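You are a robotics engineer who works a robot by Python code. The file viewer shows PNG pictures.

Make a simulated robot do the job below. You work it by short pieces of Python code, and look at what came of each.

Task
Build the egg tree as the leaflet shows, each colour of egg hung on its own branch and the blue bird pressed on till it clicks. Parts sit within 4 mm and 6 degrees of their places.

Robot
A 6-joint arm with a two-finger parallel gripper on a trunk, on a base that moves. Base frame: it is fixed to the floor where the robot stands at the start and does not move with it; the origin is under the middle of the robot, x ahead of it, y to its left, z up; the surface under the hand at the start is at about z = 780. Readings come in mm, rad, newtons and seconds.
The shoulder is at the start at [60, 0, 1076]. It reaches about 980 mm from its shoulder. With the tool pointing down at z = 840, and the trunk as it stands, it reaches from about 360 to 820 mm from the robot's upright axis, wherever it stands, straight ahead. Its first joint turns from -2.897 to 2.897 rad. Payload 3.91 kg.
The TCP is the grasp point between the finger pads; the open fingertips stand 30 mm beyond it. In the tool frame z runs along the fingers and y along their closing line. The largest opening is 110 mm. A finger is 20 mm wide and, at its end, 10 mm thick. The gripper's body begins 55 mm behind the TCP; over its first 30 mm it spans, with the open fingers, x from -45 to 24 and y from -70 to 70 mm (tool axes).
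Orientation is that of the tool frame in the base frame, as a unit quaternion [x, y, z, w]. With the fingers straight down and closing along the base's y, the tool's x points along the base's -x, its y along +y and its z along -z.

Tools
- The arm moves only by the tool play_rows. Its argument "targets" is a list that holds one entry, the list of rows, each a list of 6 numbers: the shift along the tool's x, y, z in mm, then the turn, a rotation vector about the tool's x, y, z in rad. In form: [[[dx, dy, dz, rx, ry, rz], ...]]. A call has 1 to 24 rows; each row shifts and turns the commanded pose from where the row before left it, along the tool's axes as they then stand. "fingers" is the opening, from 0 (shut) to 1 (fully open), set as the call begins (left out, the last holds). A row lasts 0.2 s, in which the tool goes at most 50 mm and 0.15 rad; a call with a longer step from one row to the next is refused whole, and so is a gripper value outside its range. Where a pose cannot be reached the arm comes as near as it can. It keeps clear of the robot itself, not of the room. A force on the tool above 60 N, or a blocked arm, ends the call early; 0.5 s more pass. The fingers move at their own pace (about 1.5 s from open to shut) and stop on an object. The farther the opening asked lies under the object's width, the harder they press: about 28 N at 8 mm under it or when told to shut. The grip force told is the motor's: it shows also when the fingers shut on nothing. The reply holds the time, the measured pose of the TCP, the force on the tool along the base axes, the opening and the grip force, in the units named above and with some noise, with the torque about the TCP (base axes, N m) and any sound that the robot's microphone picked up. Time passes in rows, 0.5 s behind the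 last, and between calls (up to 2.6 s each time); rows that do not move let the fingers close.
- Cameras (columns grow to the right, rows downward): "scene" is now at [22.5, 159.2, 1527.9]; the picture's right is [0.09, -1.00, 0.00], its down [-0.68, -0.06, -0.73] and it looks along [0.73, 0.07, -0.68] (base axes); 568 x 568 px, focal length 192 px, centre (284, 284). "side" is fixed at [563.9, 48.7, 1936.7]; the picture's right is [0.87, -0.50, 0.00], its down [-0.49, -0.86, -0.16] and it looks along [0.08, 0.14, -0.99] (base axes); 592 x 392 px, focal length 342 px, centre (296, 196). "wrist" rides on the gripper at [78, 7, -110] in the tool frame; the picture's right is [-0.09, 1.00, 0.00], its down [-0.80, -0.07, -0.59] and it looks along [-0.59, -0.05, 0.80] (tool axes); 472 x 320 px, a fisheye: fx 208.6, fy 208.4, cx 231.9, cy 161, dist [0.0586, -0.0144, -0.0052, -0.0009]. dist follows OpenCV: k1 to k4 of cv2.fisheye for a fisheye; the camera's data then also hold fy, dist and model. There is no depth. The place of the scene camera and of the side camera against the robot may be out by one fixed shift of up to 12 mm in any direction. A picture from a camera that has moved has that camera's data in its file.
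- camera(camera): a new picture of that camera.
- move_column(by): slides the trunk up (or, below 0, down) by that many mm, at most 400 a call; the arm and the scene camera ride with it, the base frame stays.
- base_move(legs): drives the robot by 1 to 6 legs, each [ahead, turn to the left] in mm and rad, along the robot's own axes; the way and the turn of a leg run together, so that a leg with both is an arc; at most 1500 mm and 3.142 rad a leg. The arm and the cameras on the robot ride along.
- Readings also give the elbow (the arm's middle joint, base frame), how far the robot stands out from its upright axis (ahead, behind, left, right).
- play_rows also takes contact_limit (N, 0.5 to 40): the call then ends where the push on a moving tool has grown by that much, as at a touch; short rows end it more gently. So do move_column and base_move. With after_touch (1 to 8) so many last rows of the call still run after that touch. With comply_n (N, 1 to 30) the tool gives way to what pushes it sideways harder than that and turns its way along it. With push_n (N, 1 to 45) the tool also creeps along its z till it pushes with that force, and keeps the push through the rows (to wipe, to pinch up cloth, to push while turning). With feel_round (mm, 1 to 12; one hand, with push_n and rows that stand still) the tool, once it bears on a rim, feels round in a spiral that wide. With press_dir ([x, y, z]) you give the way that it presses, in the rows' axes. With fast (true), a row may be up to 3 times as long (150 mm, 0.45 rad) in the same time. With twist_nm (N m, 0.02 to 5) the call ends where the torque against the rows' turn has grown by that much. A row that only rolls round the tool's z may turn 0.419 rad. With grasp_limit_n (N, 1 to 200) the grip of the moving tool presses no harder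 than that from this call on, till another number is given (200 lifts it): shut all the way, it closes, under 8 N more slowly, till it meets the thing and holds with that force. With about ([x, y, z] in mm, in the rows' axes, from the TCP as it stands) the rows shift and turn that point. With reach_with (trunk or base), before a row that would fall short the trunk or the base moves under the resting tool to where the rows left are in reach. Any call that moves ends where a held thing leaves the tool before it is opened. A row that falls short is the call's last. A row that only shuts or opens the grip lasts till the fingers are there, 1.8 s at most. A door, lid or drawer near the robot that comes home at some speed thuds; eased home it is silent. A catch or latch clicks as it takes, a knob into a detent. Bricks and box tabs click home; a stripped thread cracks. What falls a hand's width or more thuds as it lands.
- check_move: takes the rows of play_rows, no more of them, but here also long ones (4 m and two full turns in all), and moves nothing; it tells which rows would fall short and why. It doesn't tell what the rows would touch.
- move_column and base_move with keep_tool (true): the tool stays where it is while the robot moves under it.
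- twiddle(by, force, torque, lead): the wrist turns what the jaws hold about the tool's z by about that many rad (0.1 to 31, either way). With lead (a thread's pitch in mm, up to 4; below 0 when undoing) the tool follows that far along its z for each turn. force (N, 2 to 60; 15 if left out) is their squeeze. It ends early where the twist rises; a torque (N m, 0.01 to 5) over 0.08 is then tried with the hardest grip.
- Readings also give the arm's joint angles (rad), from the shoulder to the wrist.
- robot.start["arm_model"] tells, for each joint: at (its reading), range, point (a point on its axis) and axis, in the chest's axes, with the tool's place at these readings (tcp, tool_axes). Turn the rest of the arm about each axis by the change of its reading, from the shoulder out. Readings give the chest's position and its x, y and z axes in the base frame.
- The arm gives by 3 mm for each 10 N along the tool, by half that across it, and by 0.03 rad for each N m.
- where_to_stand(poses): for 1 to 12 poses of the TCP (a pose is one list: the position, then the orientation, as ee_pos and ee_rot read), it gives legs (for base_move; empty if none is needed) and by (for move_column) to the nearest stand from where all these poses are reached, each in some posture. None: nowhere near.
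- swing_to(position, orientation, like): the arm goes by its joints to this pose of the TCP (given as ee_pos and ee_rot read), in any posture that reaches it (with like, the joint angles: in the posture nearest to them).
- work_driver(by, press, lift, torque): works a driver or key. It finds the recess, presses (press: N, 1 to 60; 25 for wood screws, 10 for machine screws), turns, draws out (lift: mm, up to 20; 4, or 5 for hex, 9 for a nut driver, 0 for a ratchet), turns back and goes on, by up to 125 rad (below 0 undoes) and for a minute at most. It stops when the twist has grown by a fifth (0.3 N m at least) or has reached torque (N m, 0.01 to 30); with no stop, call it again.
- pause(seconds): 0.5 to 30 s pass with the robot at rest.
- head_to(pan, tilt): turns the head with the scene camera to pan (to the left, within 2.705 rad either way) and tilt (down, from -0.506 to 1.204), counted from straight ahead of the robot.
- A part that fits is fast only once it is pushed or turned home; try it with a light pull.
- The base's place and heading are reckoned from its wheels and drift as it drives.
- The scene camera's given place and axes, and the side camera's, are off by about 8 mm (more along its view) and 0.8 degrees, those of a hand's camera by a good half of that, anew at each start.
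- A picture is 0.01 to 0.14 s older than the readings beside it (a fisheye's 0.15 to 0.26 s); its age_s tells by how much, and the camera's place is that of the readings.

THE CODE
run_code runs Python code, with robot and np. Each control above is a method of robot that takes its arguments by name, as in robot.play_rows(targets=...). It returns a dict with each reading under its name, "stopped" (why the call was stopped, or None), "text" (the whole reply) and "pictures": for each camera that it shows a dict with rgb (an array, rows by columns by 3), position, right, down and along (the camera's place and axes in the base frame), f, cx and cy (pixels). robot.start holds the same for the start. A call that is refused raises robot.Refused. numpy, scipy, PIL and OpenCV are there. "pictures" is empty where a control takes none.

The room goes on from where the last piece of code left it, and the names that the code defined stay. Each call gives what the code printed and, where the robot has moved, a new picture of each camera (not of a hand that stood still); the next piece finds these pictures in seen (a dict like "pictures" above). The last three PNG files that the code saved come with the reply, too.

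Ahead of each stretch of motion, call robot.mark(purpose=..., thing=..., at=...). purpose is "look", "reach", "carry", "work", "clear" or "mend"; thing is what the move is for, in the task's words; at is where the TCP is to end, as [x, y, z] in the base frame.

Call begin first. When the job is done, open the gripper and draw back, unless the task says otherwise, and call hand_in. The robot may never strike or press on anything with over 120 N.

Request:
begin()

```text
The code runs in /workdir/runs/start0.
t: 0.0
ee_pos: [380.8, -199.4, 1091.6]
ee_rot: [0.0, 1.0, 0.0, 0.0]
wrist_force: [-1.0, 0.0, 0.5]
ft_torque: [0.02, -0.01, 0.01]
finger_gap: 110.1
finger_force: 0.1
joint angles: [0.555, 0.031, 0.0, 2.14, 0.0, 0.97, -0.555]
elbow: [101.7, -26.9, 1477.8]
trunk travel left (down, up): [-501.0, 109.0]
robot x, y, heading: [-0.3, 5.7, 0.0]
stands out: [438.0, 260.0, 263.0, 269.0]
chest position: [0.5, -0.3, 1076.2]
chest axes: [[1.0, 0.0001, 0.0], [-0.0001, 1.0, 0.0], [0.0, 0.0, 1.0]]
head pan, tilt: [0.093, 0.749]
at 0 s; pictures: scene, wrist, side
```

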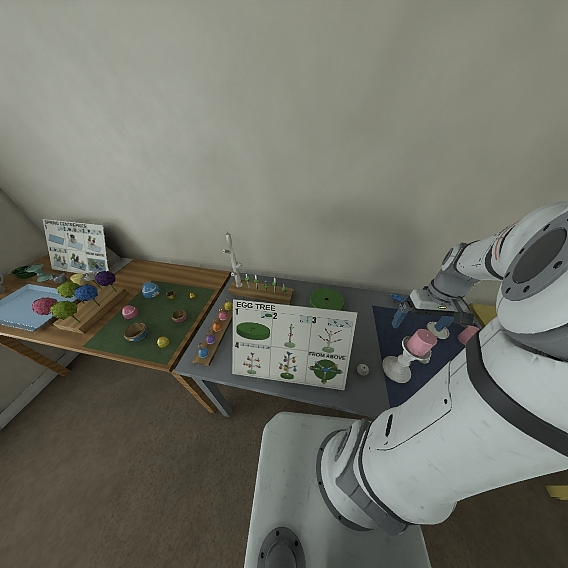

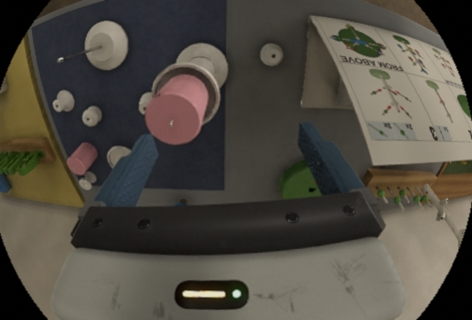

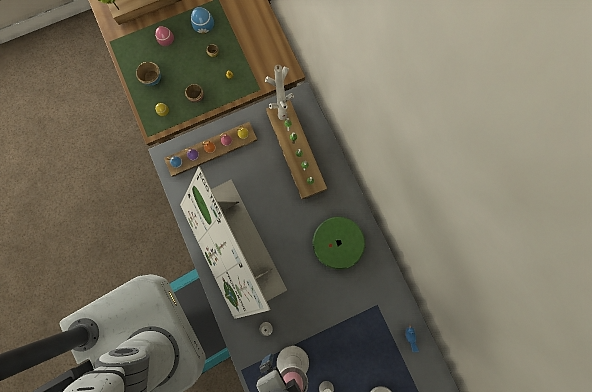

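```python
from PIL import Image
import cv2, json
print(robot.start.keys())
print(robot.start['arm_model'])
P=robot.start['pictures']
for k,v in P.items():
    print(k,{a:(b if a!='rgb' else b.shape) for a,b in v.items()})
def crop(pic,box,s,name):
    im=Image.fromarray(np.asarray(pic['rgb'] if isinstance(pic,dict) else pic).astype(np.uint8))
    c=im.crop(box).resize((int((box[2]-box[0])*s),int((box[3]-box[1])*s)),Image.LANCZOS)
    c.save(name)
crop(P['scene'],(220,285,370,400),8,'a.png')
crop(P['scene'],(180,220,360,380),7,'b.png')
crop(P['side'],(150,50,440,370),4,'c.png')
```

```text
dict_keys(['stopped', 'text', 't', 'ee_pos', 'ee_rot', 'wrist_force', 'ft_torque', 'finger_gap', 'finger_force', 'joint angles', 'elbow', 'trunk travel left (down, up)', 'robot x, y, heading', 'stands out', 'chest position', 'chest axes', 'head pan, tilt', 'pictures', 'arm_model'])
{'at': [0.55519, 0.03211, 0.0, 2.13925, -0.00017, 0.97005, -0.55519], 'range': [[-2.86234, 2.86234], [-1.46608, 2.05949], [0.0, 0.0], [0.03491, 2.56563], [-2.86234, 2.86234], [-2.00713, 2.00713], [-3.00197, 3.00197]], 'point': [[60.0, 0.0, -159.8], [59.9, 0.0, 0.2], [63.2, -2.0, 120.1], [103.0, -26.7, 398.7], [204.1, -89.5, 363.0], [380.5, -198.9, 220.8], [380.5, -198.9, 150.8]], 'axis': [[0.0, 0.0, -1.0], [0.5271, 0.8498, 0.0], [0.0, 0.0, 0.0], [0.5271, 0.8498, 0.0], [0.7011, -0.4348, -0.5652], [0.5271, 0.8498, 0.0], [0.0, -0.0001, -1.0]], 'slides': [False, False, False, False, False, False, False], 'tcp': [380.5, -198.9, 15.8], 'tool_axes': [[-1.0, 0.0, 0.0], [0.0, 1.0, -0.0001], [0.0, -0.0001, -1.0]]}
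scene {'position': array([  22.5,  159.2, 1527.9]), 'right': array([ 0.0927, -0.9957,  0.    ]), 'down': array([-0.6778, -0.0631, -0.7325]), 'along': array([ 0.7294,  0.0679, -0.6807]), 'f': 191.8, 'cx': 284.0, 'cy': 284.0, 'age_s': 0.046, 'rgb': (568, 568, 3)}
wrist {'position': array([ 304.1, -191.5, 1201.2]), 'right': array([8.760e-02, 9.961e-01, 6.000e-04]), 'down': array([ 0.8011, -0.0708,  0.5943]), 'along': array([ 0.5921, -0.0515, -0.8042]), 'f': 208.6, 'cx': 231.9, 'cy': 161.0, 'fy': 208.4, 'dist': array([ 0.0586, -0.0144, -0.0052, -0.0009]), 'model': 'fisheye', 'age_s': 0.215, 'rgb': (320, 472, 3)}
side {'position': array([ 563.9,   48.7, 1936.7]), 'right': array([ 0.8661, -0.4998,  0.    ]), 'down': array([-0.4936, -0.8552, -0.1579]), 'along': array([ 0.0789,  0.1368, -0.9874]), 'f': 341.6, 'cx': 296.0, 'cy': 196.0, 'age_s': 0.055, 'rgb': (392, 592, 3)}
at 0 s; pictures: a.png, b.png, c.png
```

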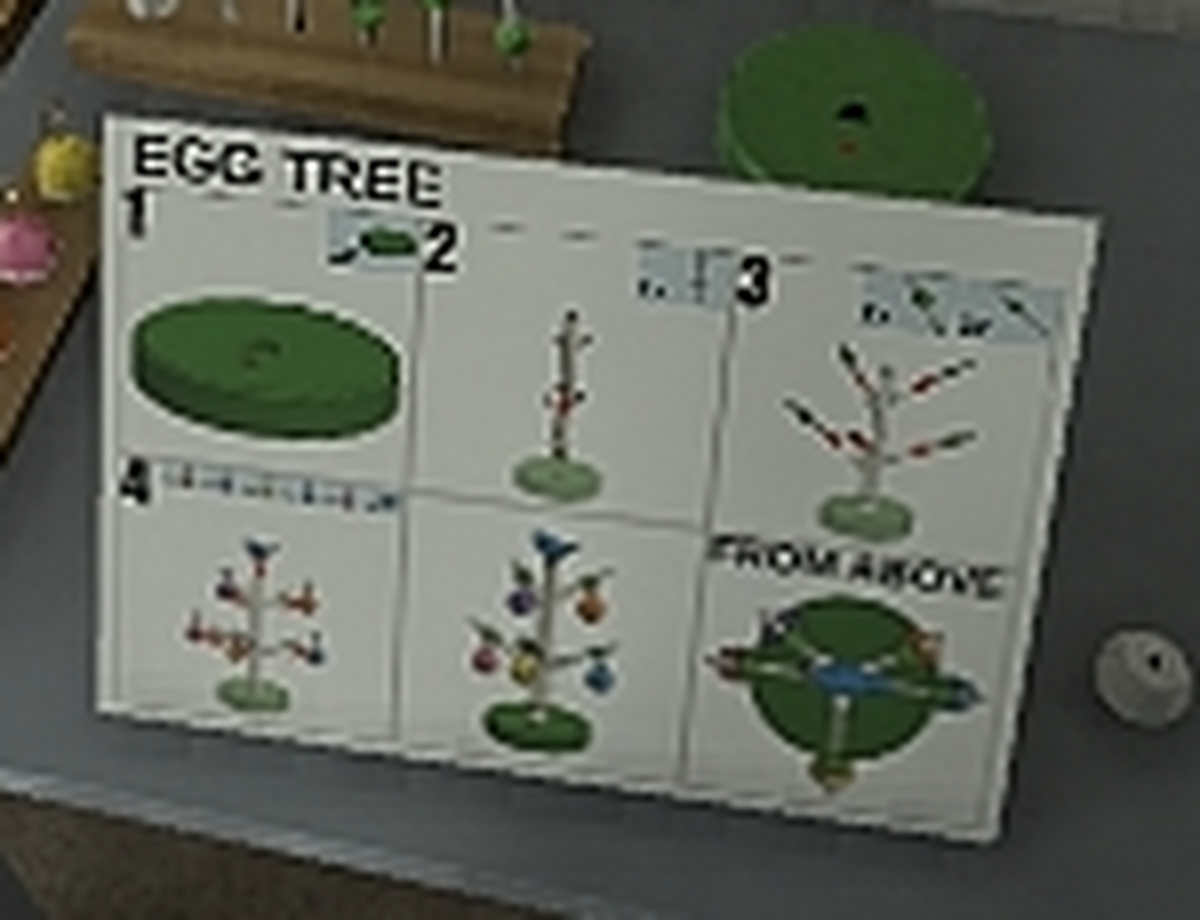

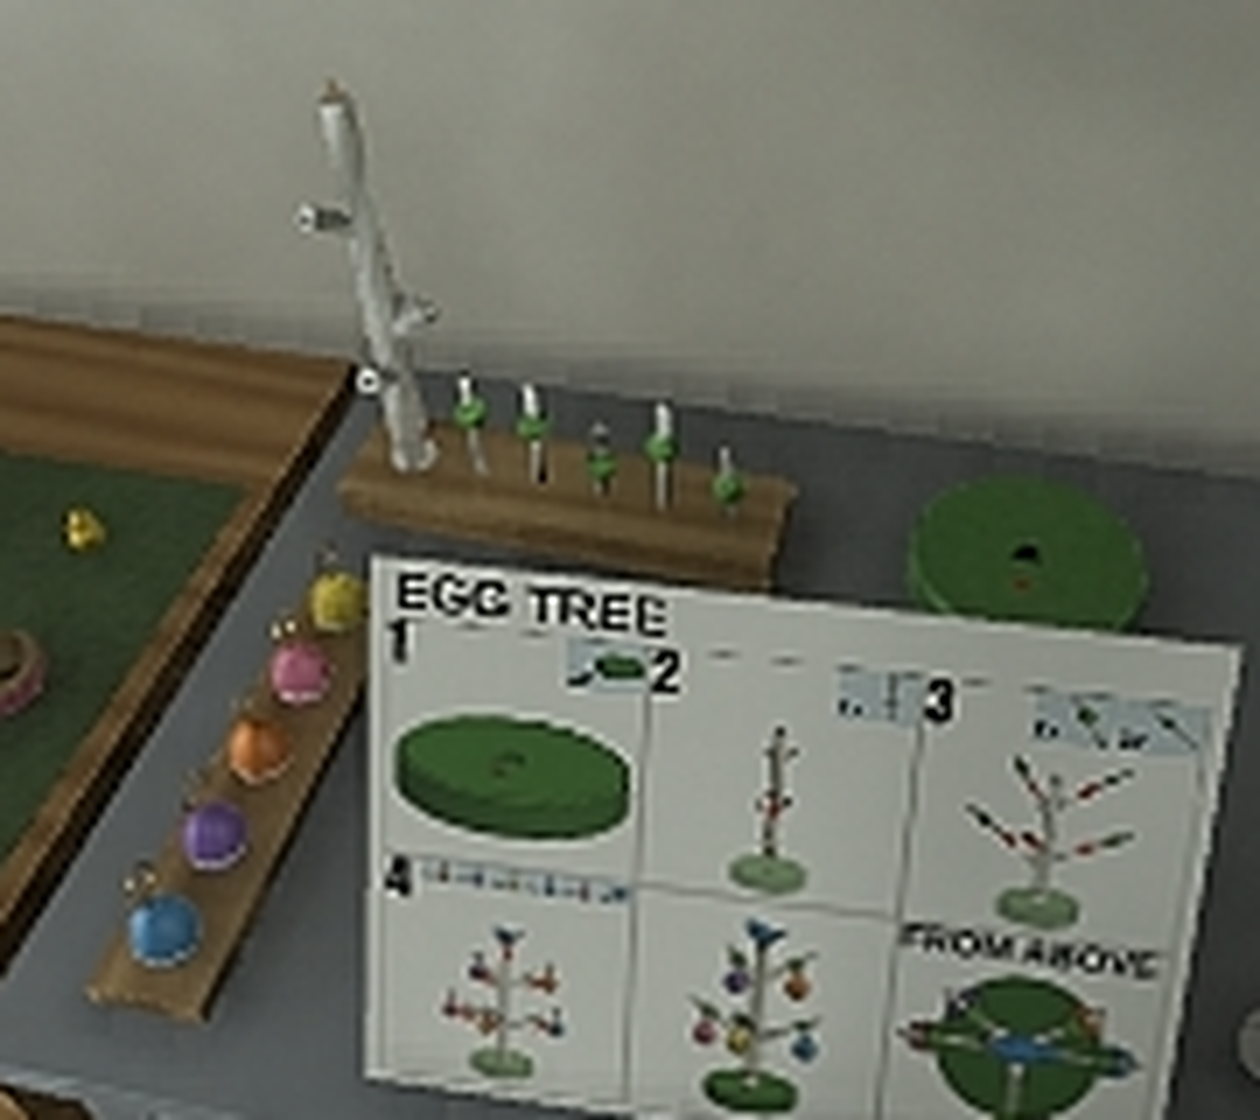

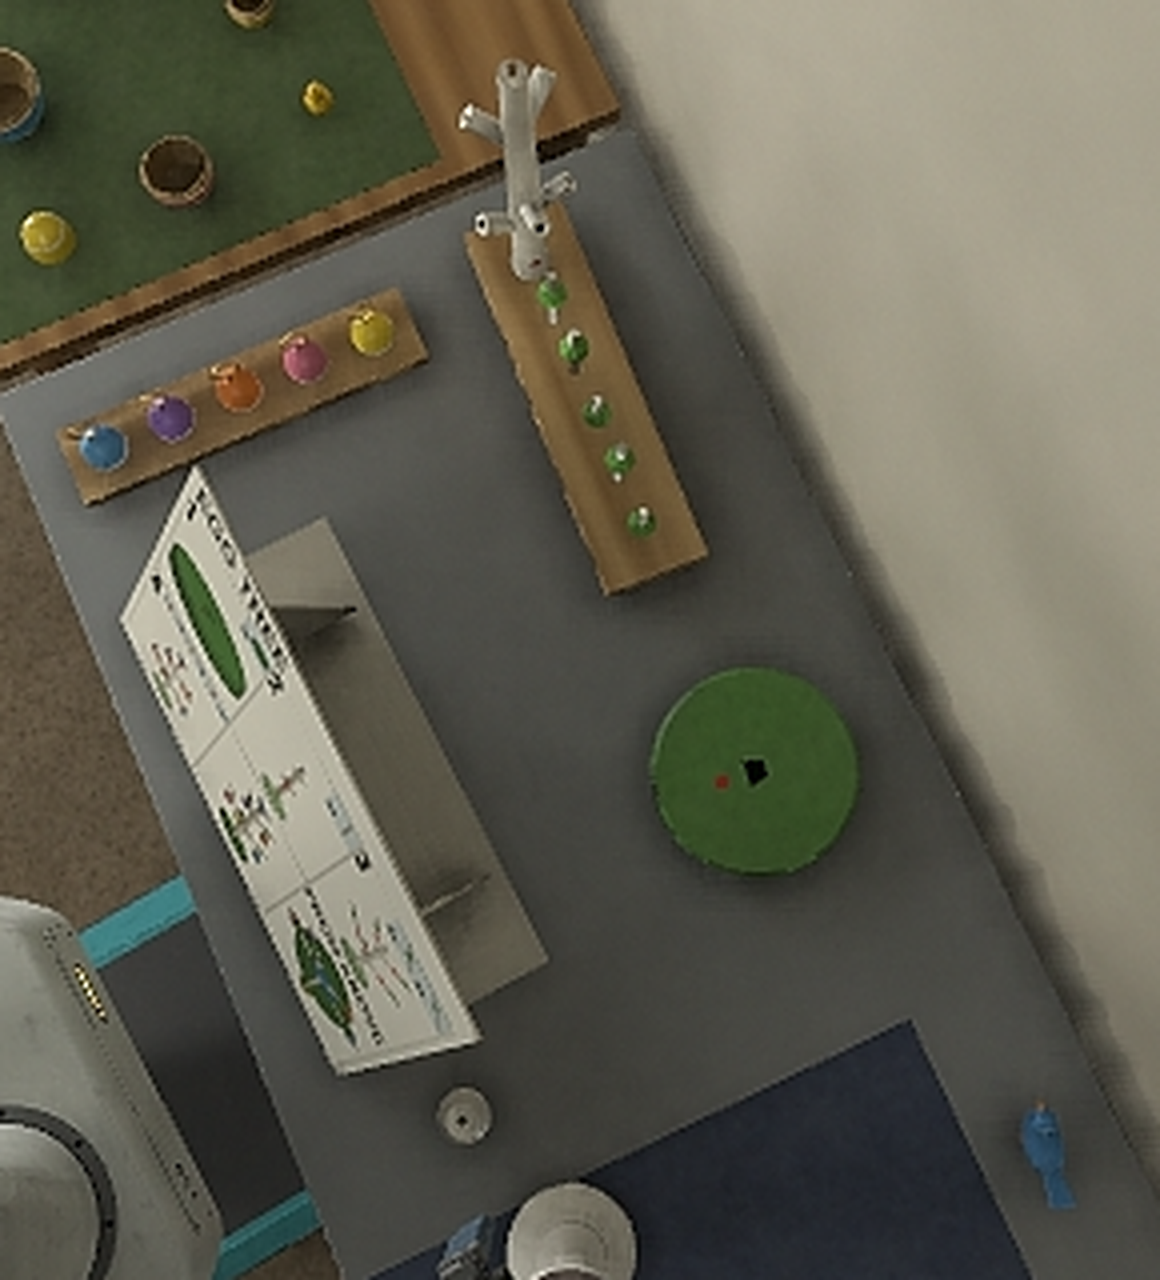

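```python
def avg(cam,n=10):
    ims=[];p=None
    for i in range(n):
        r=robot.camera(camera=cam); p=r['pictures'][cam]; ims.append(p['rgb'].astype(float))
    q=dict(p); q['rgb']=np.mean(ims,0); q['sd']=np.std(ims,0).mean(); q['ims']=ims
    return q
S0=avg('scene',12); D0=avg('side',12); W0=avg('wrist',12)
print(S0['sd'],D0['sd'],W0['sd'])
r=robot.camera(camera='side'); print(r['text'], r.keys())
def crop(pic,box,s,name,gain=1.0,interp=Image.BICUBIC):
    a=np.asarray(pic['rgb'] if isinstance(pic,dict) else pic).astype(float)*gain
    im=Image.fromarray(np.clip(a,0,255).astype(np.uint8))
    c=im.crop(box).resize((int((box[2]-box[0])*s),int((box[3]-box[1])*s)),interp)
    c.save(name)
crop(S0,(225,290,365,395),10,'a.png',1.3)
crop(W0,(280,0,472,240),6,'b.png',1.5)
crop(D0,(250,55,340,205),9,'c.png',1.3)
```

```text
0.7161360942648738 0.718034146140952 4.251611864840553
taken dict_keys(['stopped', 'text', 'taken', 'pictures'])
at 0 s; pictures: a.png, b.png, c.png
```

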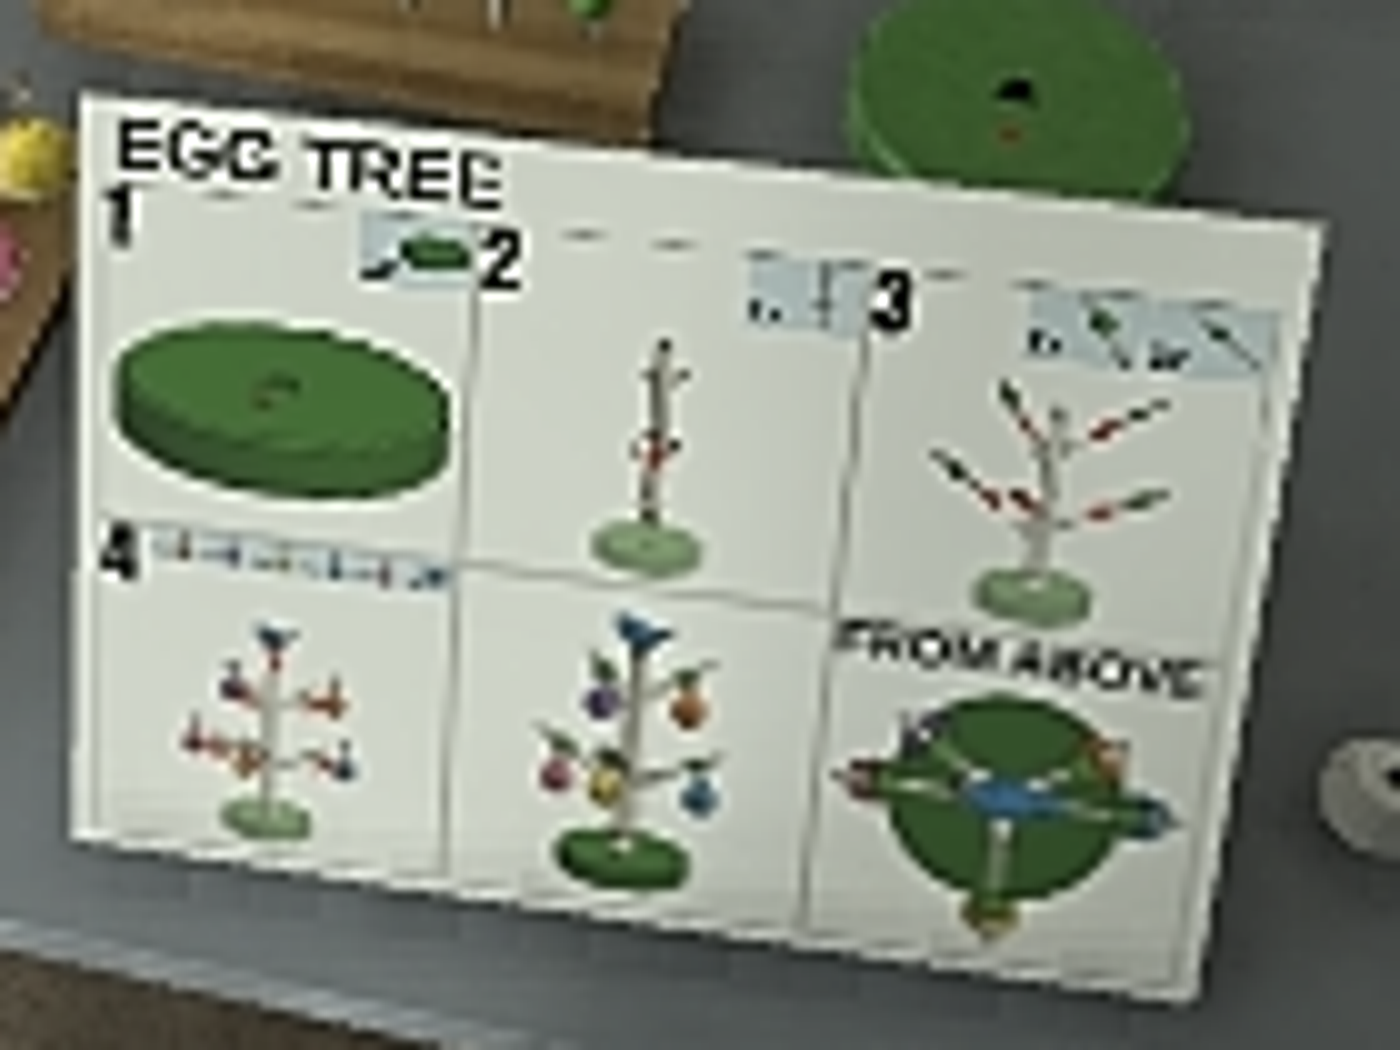

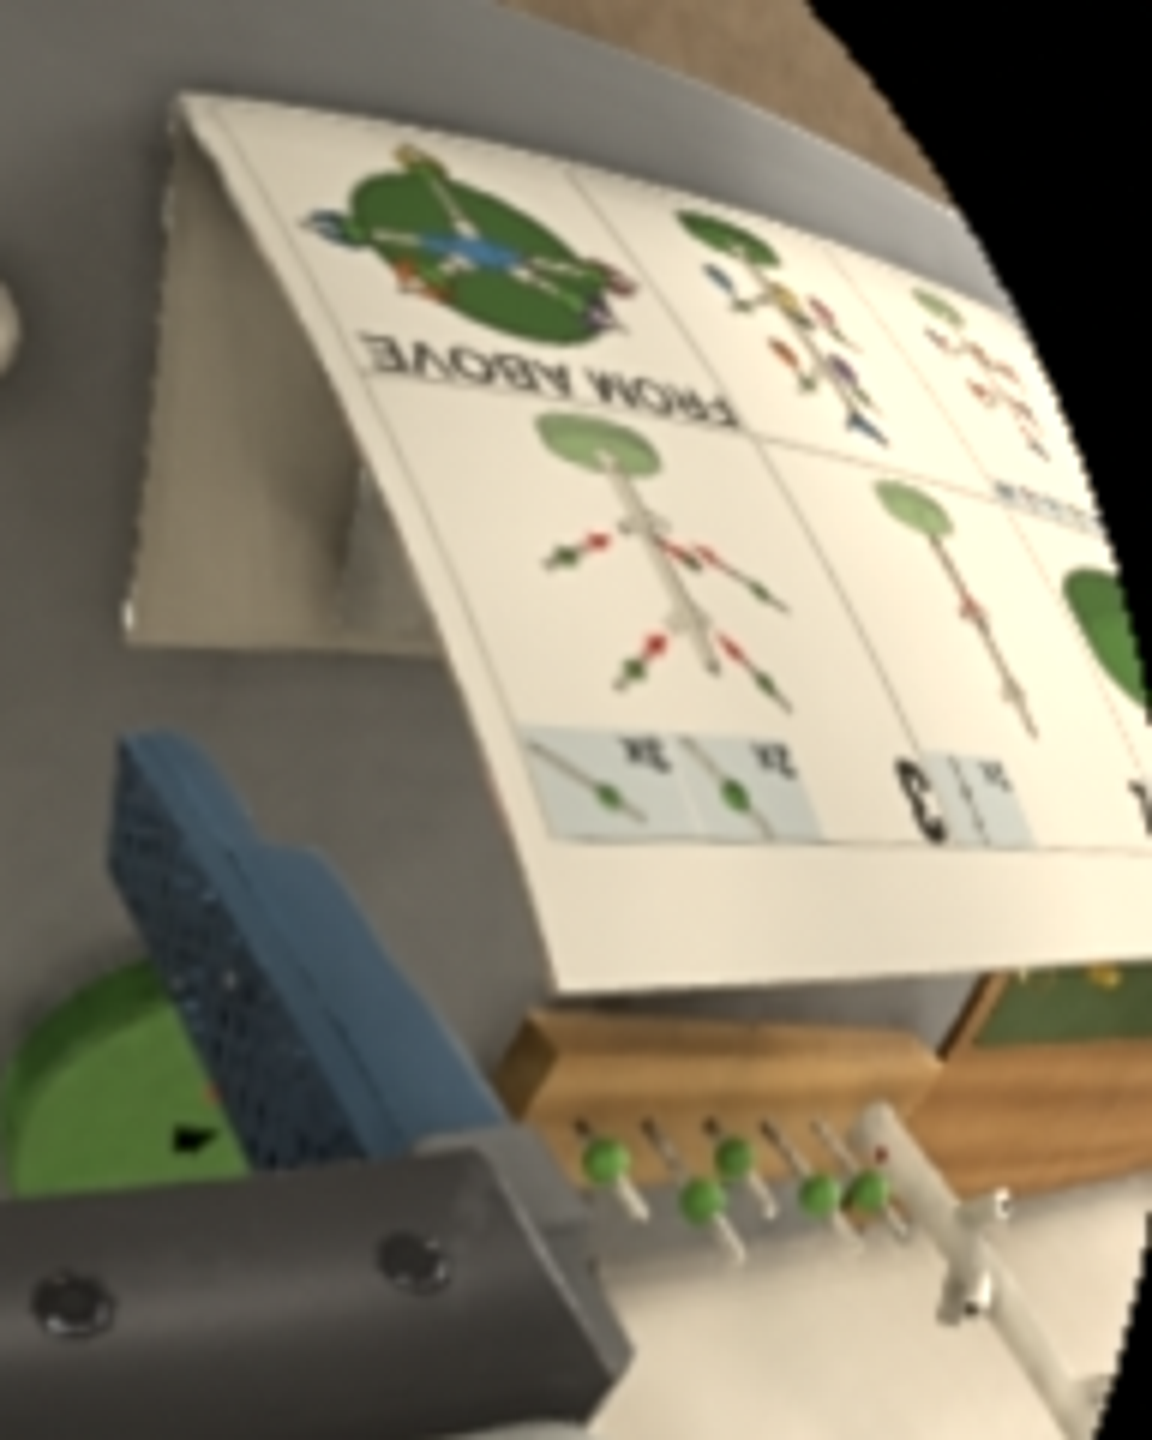

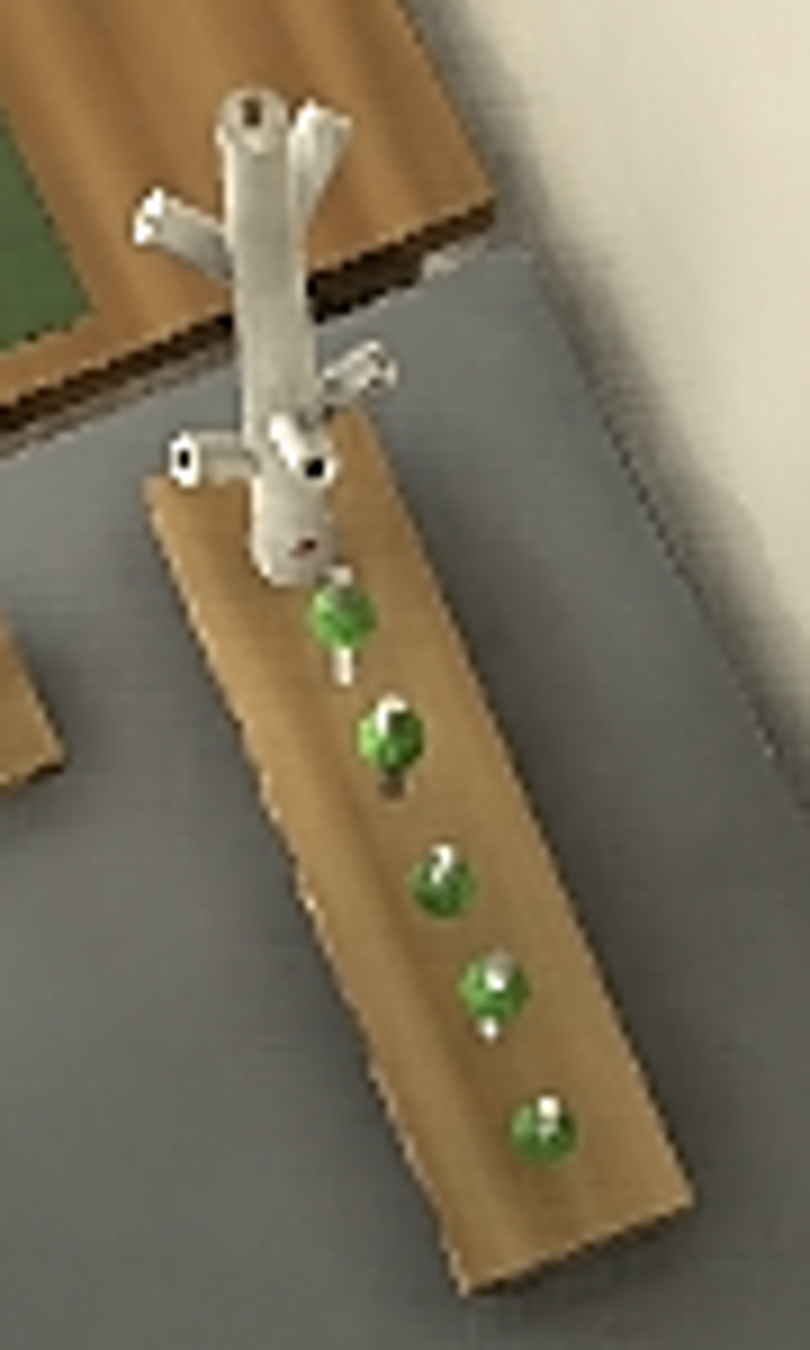

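```python
from scipy.spatial.transform import Rotation as Rot, Slerp
from scipy.optimize import least_squares
np.set_printoptions(precision=2,suppress=True,linewidth=160)
def camR(p):
    M=np.array([p['right'],p['down'],p['along']],float).T
    U,s,Vt=np.linalg.svd(M); return U@Vt
def ray(p,u,v):
    if p.get('model')=='fisheye':
        x=(u-p['cx'])/p['f']; y=(v-p['cy'])/p['fy']; td=np.hypot(x,y); k=p['dist']; t=td
        for i in range(20):
            f=t*(1+k[0]*t**2+k[1]*t**4+k[2]*t**6+k[3]*t**8)-td
            df=1+3*k[0]*t**2+5*k[1]*t**4+7*k[2]*t**6+9*k[3]*t**8
            t-=f/df
        d=np.array([np.sin(t)*x/max(td,1e-9),np.sin(t)*y/max(td,1e-9),np.cos(t)])
    else:
        d=np.array([(u-p['cx'])/p['f'],(v-p['cy'])/p['f'],1.]); d/=np.linalg.norm(d)
    return np.array(p['position'],float),camR(p)@d
def proj(p,X):
    X=np.asarray(X,float); c=(X-p['position'])@camR(p)
    if p.get('model')=='fisheye':
        r=np.hypot(c[...,0],c[...,1]); t=np.arctan2(r,c[...,2]); k=p['dist']
        td=t*(1+k[0]*t**2+k[1]*t**4+k[2]*t**6+k[3]*t**8); r=np.maximum(r,1e-9)
        return np.stack([p['cx']+p['f']*td*c[...,0]/r,p['cy']+p['fy']*td*c[...,1]/r],-1)
    return np.stack([p['cx']+p['f']*c[...,0]/c[...,2],p['cy']+p['f']*c[...,1]/c[...,2]],-1)
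def onz(p,u,v,z):
    o,d=ray(p,u,v); return o+d*(z-o[2])/d[2]
def tri(obs):
    A=np.zeros((3,3));b=np.zeros(3)
    rs=[ray(*o) for o in obs]
    for o,d in rs:
        M=np.eye(3)-np.outer(d,d);A+=M;b+=M@o
    X=np.linalg.solve(A,b)
    return X,np.array([np.linalg.norm(np.cross(X-o,d)) for o,d in rs])
from PIL import ImageDraw
def gcrop(pic,box,s,name,gain=1.0,step=10,pts=None,gamma=1.0):
    a=np.asarray(pic['rgb']).astype(float)*gain
    a=255*(np.clip(a,0,255)/255)**gamma
    im=Image.fromarray(a.astype(np.uint8)).crop(box).resize((int((box[2]-box[0])*s),int((box[3]-box[1])*s)),Image.BICUBIC)
    d=ImageDraw.Draw(im)
    for u in range((box[0]+step-1)//step*step,box[2],step):
        x=(u-box[0])*s; d.line([x,0,x,10],fill=(255,255,0)); d.text((x+2,10),str(u),fill=(255,255,0))
        for v in range((box[1]+step-1)//step*step,box[3],step):
            y=(v-box[1])*s; d.line([x-2,y,x+2,y],fill=(0,255,255)); d.line([x,y-2,x,y+2],fill=(0,255,255))
    for v in range((box[1]+step-1)//step*step,box[3],step):
        y=(v-box[1])*s; d.line([0,y,10,y],fill=(255,255,0)); d.text((12,y-5),str(v),fill=(255,255,0))
    if pts is not None:
        for q in np.asarray(pts).reshape(-1,2):
            x=(q[0]-box[0])*s;y=(q[1]-box[1])*s; d.ellipse([x-1.5,y-1.5,x+1.5,y+1.5],fill=(255,0,0))
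    if name: im.save(name)
    return im
# continuous pixel coordinates (pixel corner origin)
sc=lambda x,y:(S0,180+x/7,220+y/7)
sd=lambda x,y:(D0,150+x/4,50+y/4)
sd2=lambda x,y:(D0,250+x/9,55+y/9)
wr=lambda x,y:(W0,280+x/6,y/6)
pts={'basehole':[sc(1026,554),sd(756,772),wr(192,1140)],
'reddot':[sc(1022,583),sd(722,782),wr(213,1092)],
'trunktop':[sc(333,102),sd2(253,122)],
'pegtop':[sc(331,84),sd2(251,102)],
'b1':[sc(470,413),sd2(342,616),wr(868,1192)],
'b2':[sc(534,427),sd2(391,738),wr(820,1195)],
'b3':[sc(600,466),sd2(442,885),wr(735,1158)],
'b4':[sc(662,447),sd2(493,989),wr(703,1200)],
'b5':[sc(727,487),sd2(544,1131),wr(606,1161)],
'yellow':[sc(335,600),sd(372,332)],'pink':[sc(300,670),sd(305,359)],'orange':[sc(259,748),sd(239,387)],'purple':[sc(214,833),sd(171,417)],'blue':[sc(164,928),sd(103,446)],
'LTL':[sc(370,555),sd(197,466)],'LTR':[sc(1243,647),sd(481,1040),wr(555,992)],'LBL':[sc(364,1078),sd(120,620)],'LBR':[(S0,225+119.6,290+100),sd(340,1075),wr(178,95)],
'rackFR':[sd2(465,1295),sc(778,545)],'rackBR':[sd2(695,1200),sc(797,487)],'rackFL':[sd2(146,483),sc(338,485)]}
for k,o in pts.items():
    print(k,*tri(o[:2]), *(tri(o) if len(o)>2 else ()))
print('bird',onz(*sd(1043,1145),800),onz(*sd(1040,1105),810),onz(*sd(1060,1205),810))
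print('table back',onz(*sd(630,130),780),onz(*sd(1160,1170),780),'front',onz(*sd(0,400),780),onz(*sd(345,1275),780))
gcrop(D0,(385,310,435,365),16,'a.png',1.6)
gcrop(D0,(160,115,260,180),13,'b.png',1.3)
gcrop(D0,(308,212,370,274),16,'c.png',1.6)
```

```text
basehole [698.44   2.73 810.5 ] [2.97 2.97] [702.69  -0.87 809.35] [6.22 4.72 8.79]
reddot [670.     8.61 810.79] [1.88 1.88] [674.7    4.87 808.44] [5.09 5.17 8.86]
trunktop [ 756.28  474.74 1116.17] [0.06 0.06]
pegtop [ 755.84  473.52 1128.79] [0.17 0.17]
b1 [746.54 417.91 870.9 ] [0.32 0.32] [753.4  416.86 866.84] [3.67 6.51 9.53]
b2 [739.47 369.39 867.56] [0.25 0.25] [744.68 367.48 866.83] [3.96 5.62 9.19]
b3 [732.34 320.38 838.81] [0.45 0.45] [737.9  318.55 836.58] [3.83 5.57 8.86]
b4 [724.22 271.19 869.58] [1.13 1.13] [729.55 269.22 867.22] [4.1  5.19 8.36]
b5 [718.2  222.95 839.25] [1.79 1.79] [723.49 220.69 836.69] [4.68 5.14 8.43]
yellow [605.37 485.71 815.87] [1.73 1.73]
pink [544.44 491.75 815.75] [0.36 0.36]
orange [483.99 498.71 813.55] [0.23 0.23]
purple [421.93 503.48 815.55] [0.35 0.35]
blue [360.77 509.07 816.34] [0.09 0.09]
LTL [ 450.02  373.7  1041.92] [1.29 1.29]
LTR [ 434.28  -44.36 1038.18] [2.9 2.9] [ 436.56  -45.11 1040.33] [4.57 3.34 4.96]
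LBL [300.09 378.83 791.12] [1.96 1.96]
LBR [285.32 -37.66 782.63] [3.62 3.62] [286.35 -39.5  776.81] [4.31 4.04 2.37]
rackFR [662.68 183.43 841.03] [0.36 0.36]
rackBR [758.41 175.05 804.94] [0.52 0.52]
rackFL [717.31 520.62 815.77] [0.31 0.31]
bird [ 744.52 -364.22  800.  ] [ 757.22 -334.29  810.  ] [ 730.17 -404.47  810.  ]
table back [900.49 548.65 780.  ] [ 818.59 -434.4   780.  ] front [294.77 606.1  780.  ] [ 214.73 -177.03  780.  ]
at 0 s; pictures: a.png, b.png, c.png
```

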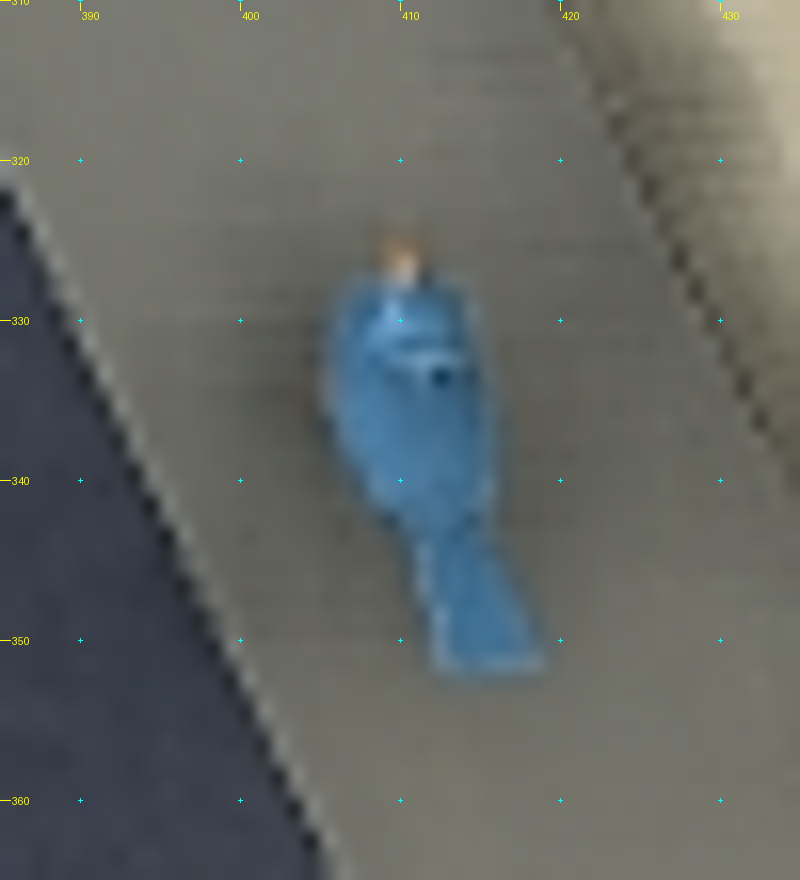

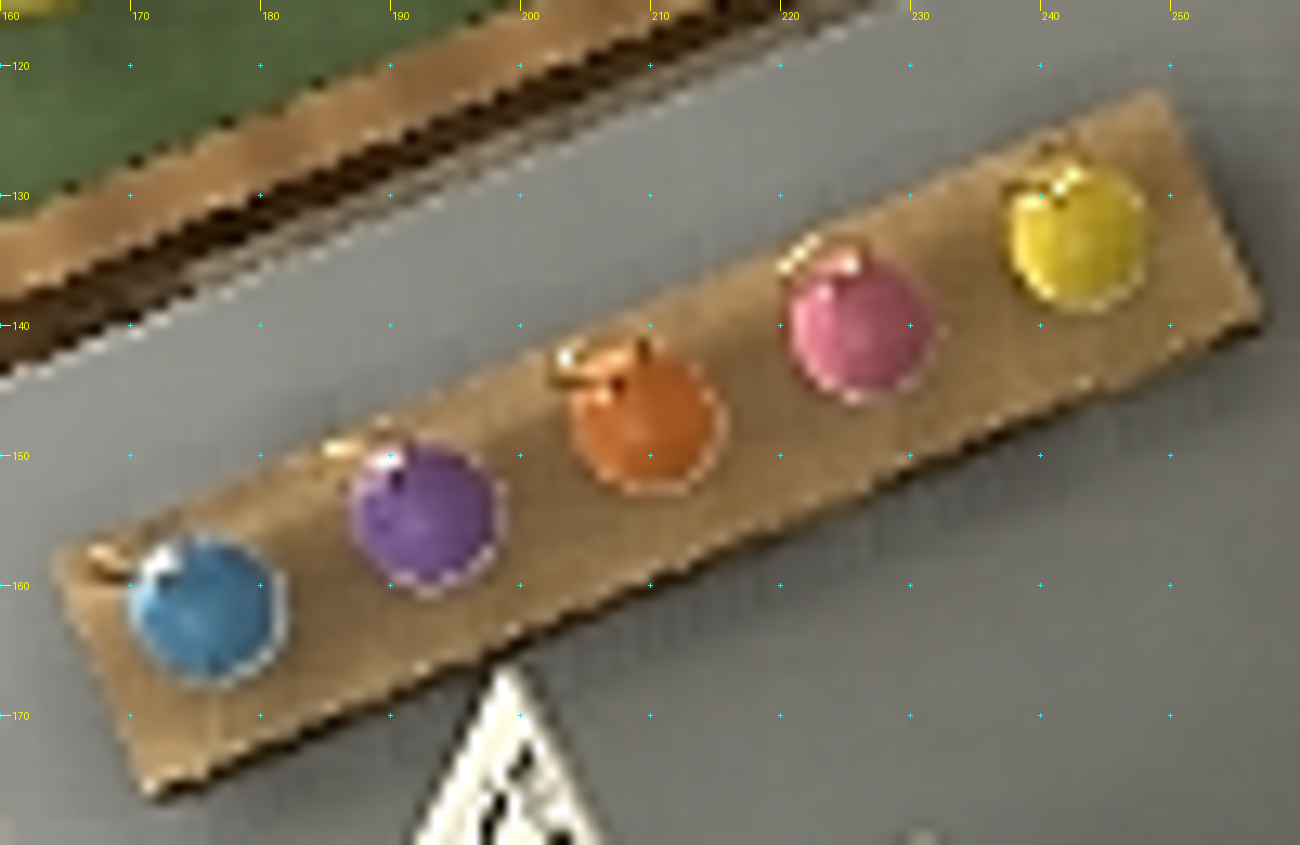

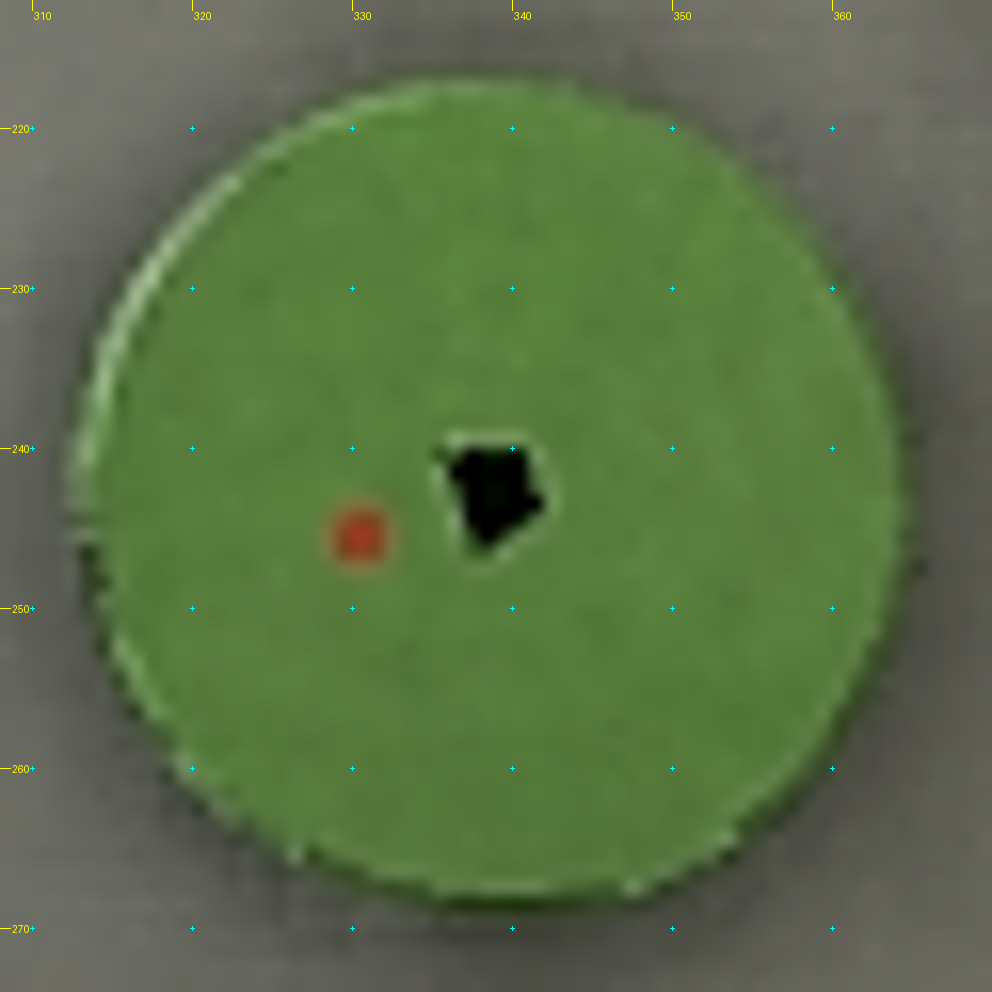

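```python
def sample(p,X,gain=1.0):
    uv=proj(p,X).astype(np.float32)-0.5
    return np.clip(cv2.remap(p['rgb'].astype(np.float32),uv[...,0],uv[...,1],cv2.INTER_CUBIC)*gain,0,255).astype(np.uint8)
TL=np.array([450,373.7,1041.]);TR=np.array([435,-44.4,1039]);BL=np.array([300,378.8,787]);BR=np.array([285.3,-38,782])
def leaf(p,name,gain,a=(-.05,1.05),b=(-.05,1.05),W=1400):
    H=int(W*(b[1]-b[0])/(a[1]-a[0])*297/420)
    A,B=np.meshgrid(np.linspace(*a,W),np.linspace(*b,H));A=A[...,None];B=B[...,None]
    X=(TL*(1-A)+TR*A)*(1-B)+(BL*(1-A)+BR*A)*B
    Image.fromarray(sample(p,X,gain)).save(name)
leaf(W0,'a.png',1.4)
gcrop(S0,(215,225,300,305),14,'b.png',1.4)
gcrop(S0,(370,190,568,420),5,'c.png',1.4,step=20)
print('sockets')
for n,o in {'lowA':[sc(368,381),sd2(183,459)],'lowC':[sc(432,312),sd2(381,362)],'upA':[sc(305,217),sd2(147,218)],'lowF':[sc(440,362),sd2(315,467)],'lowF2':[wr(971,1308),sd2(315,467)],'dot':[wr(882,1156),sd2(305,547)],'bot':[sc(413,458),sd2(292,552)]}.items():
    X,e=tri(o); d=X[:2]-[756,474]; print(n,X,e,np.hypot(*d),np.degrees(np.arctan2(d[1],d[0])))
for n,o,z in [('lowF',sd2(315,467),945),('upB',sd2(327,115),1065)]:
    X=onz(*o,z);d=X[:2]-[756,474]; print(n,X,np.hypot(*d),np.degrees(np.arctan2(d[1],d[0])))
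```

```text
sockets
lowA [718.45 477.9  920.75] [0.09 0.09] 37.75652387918761 174.07021215166296
lowC [794.04 460.19 929.41] [10. 10.] 40.47170808372304 -19.951395022028393
upA [ 727.9   498.15 1048.86] [0.01 0.01] 37.052121430149825 139.32190132752805
lowF [758.59 446.74 911.07] [8.83 8.83] 27.386395324065354 -84.56474505396159
lowF2 [754.86 431.85 960.58] [7.2 7.2] 42.162966988223246 -91.54536262143002
dot [758.38 452.78 843.19] [7.36 7.36] 21.349121233599316 -83.60420746306752
bot [752.31 470.5  814.74] [1.45 1.45] 5.082197838496742 -136.51937980955802
lowF [752.31 442.74 945.  ] 31.47558367835433 -96.7236738621471
upB [ 788.99  491.94 1065.  ] 37.551112816011454 28.533164983995736
at 0 s; pictures: a.png, b.png, c.png
```

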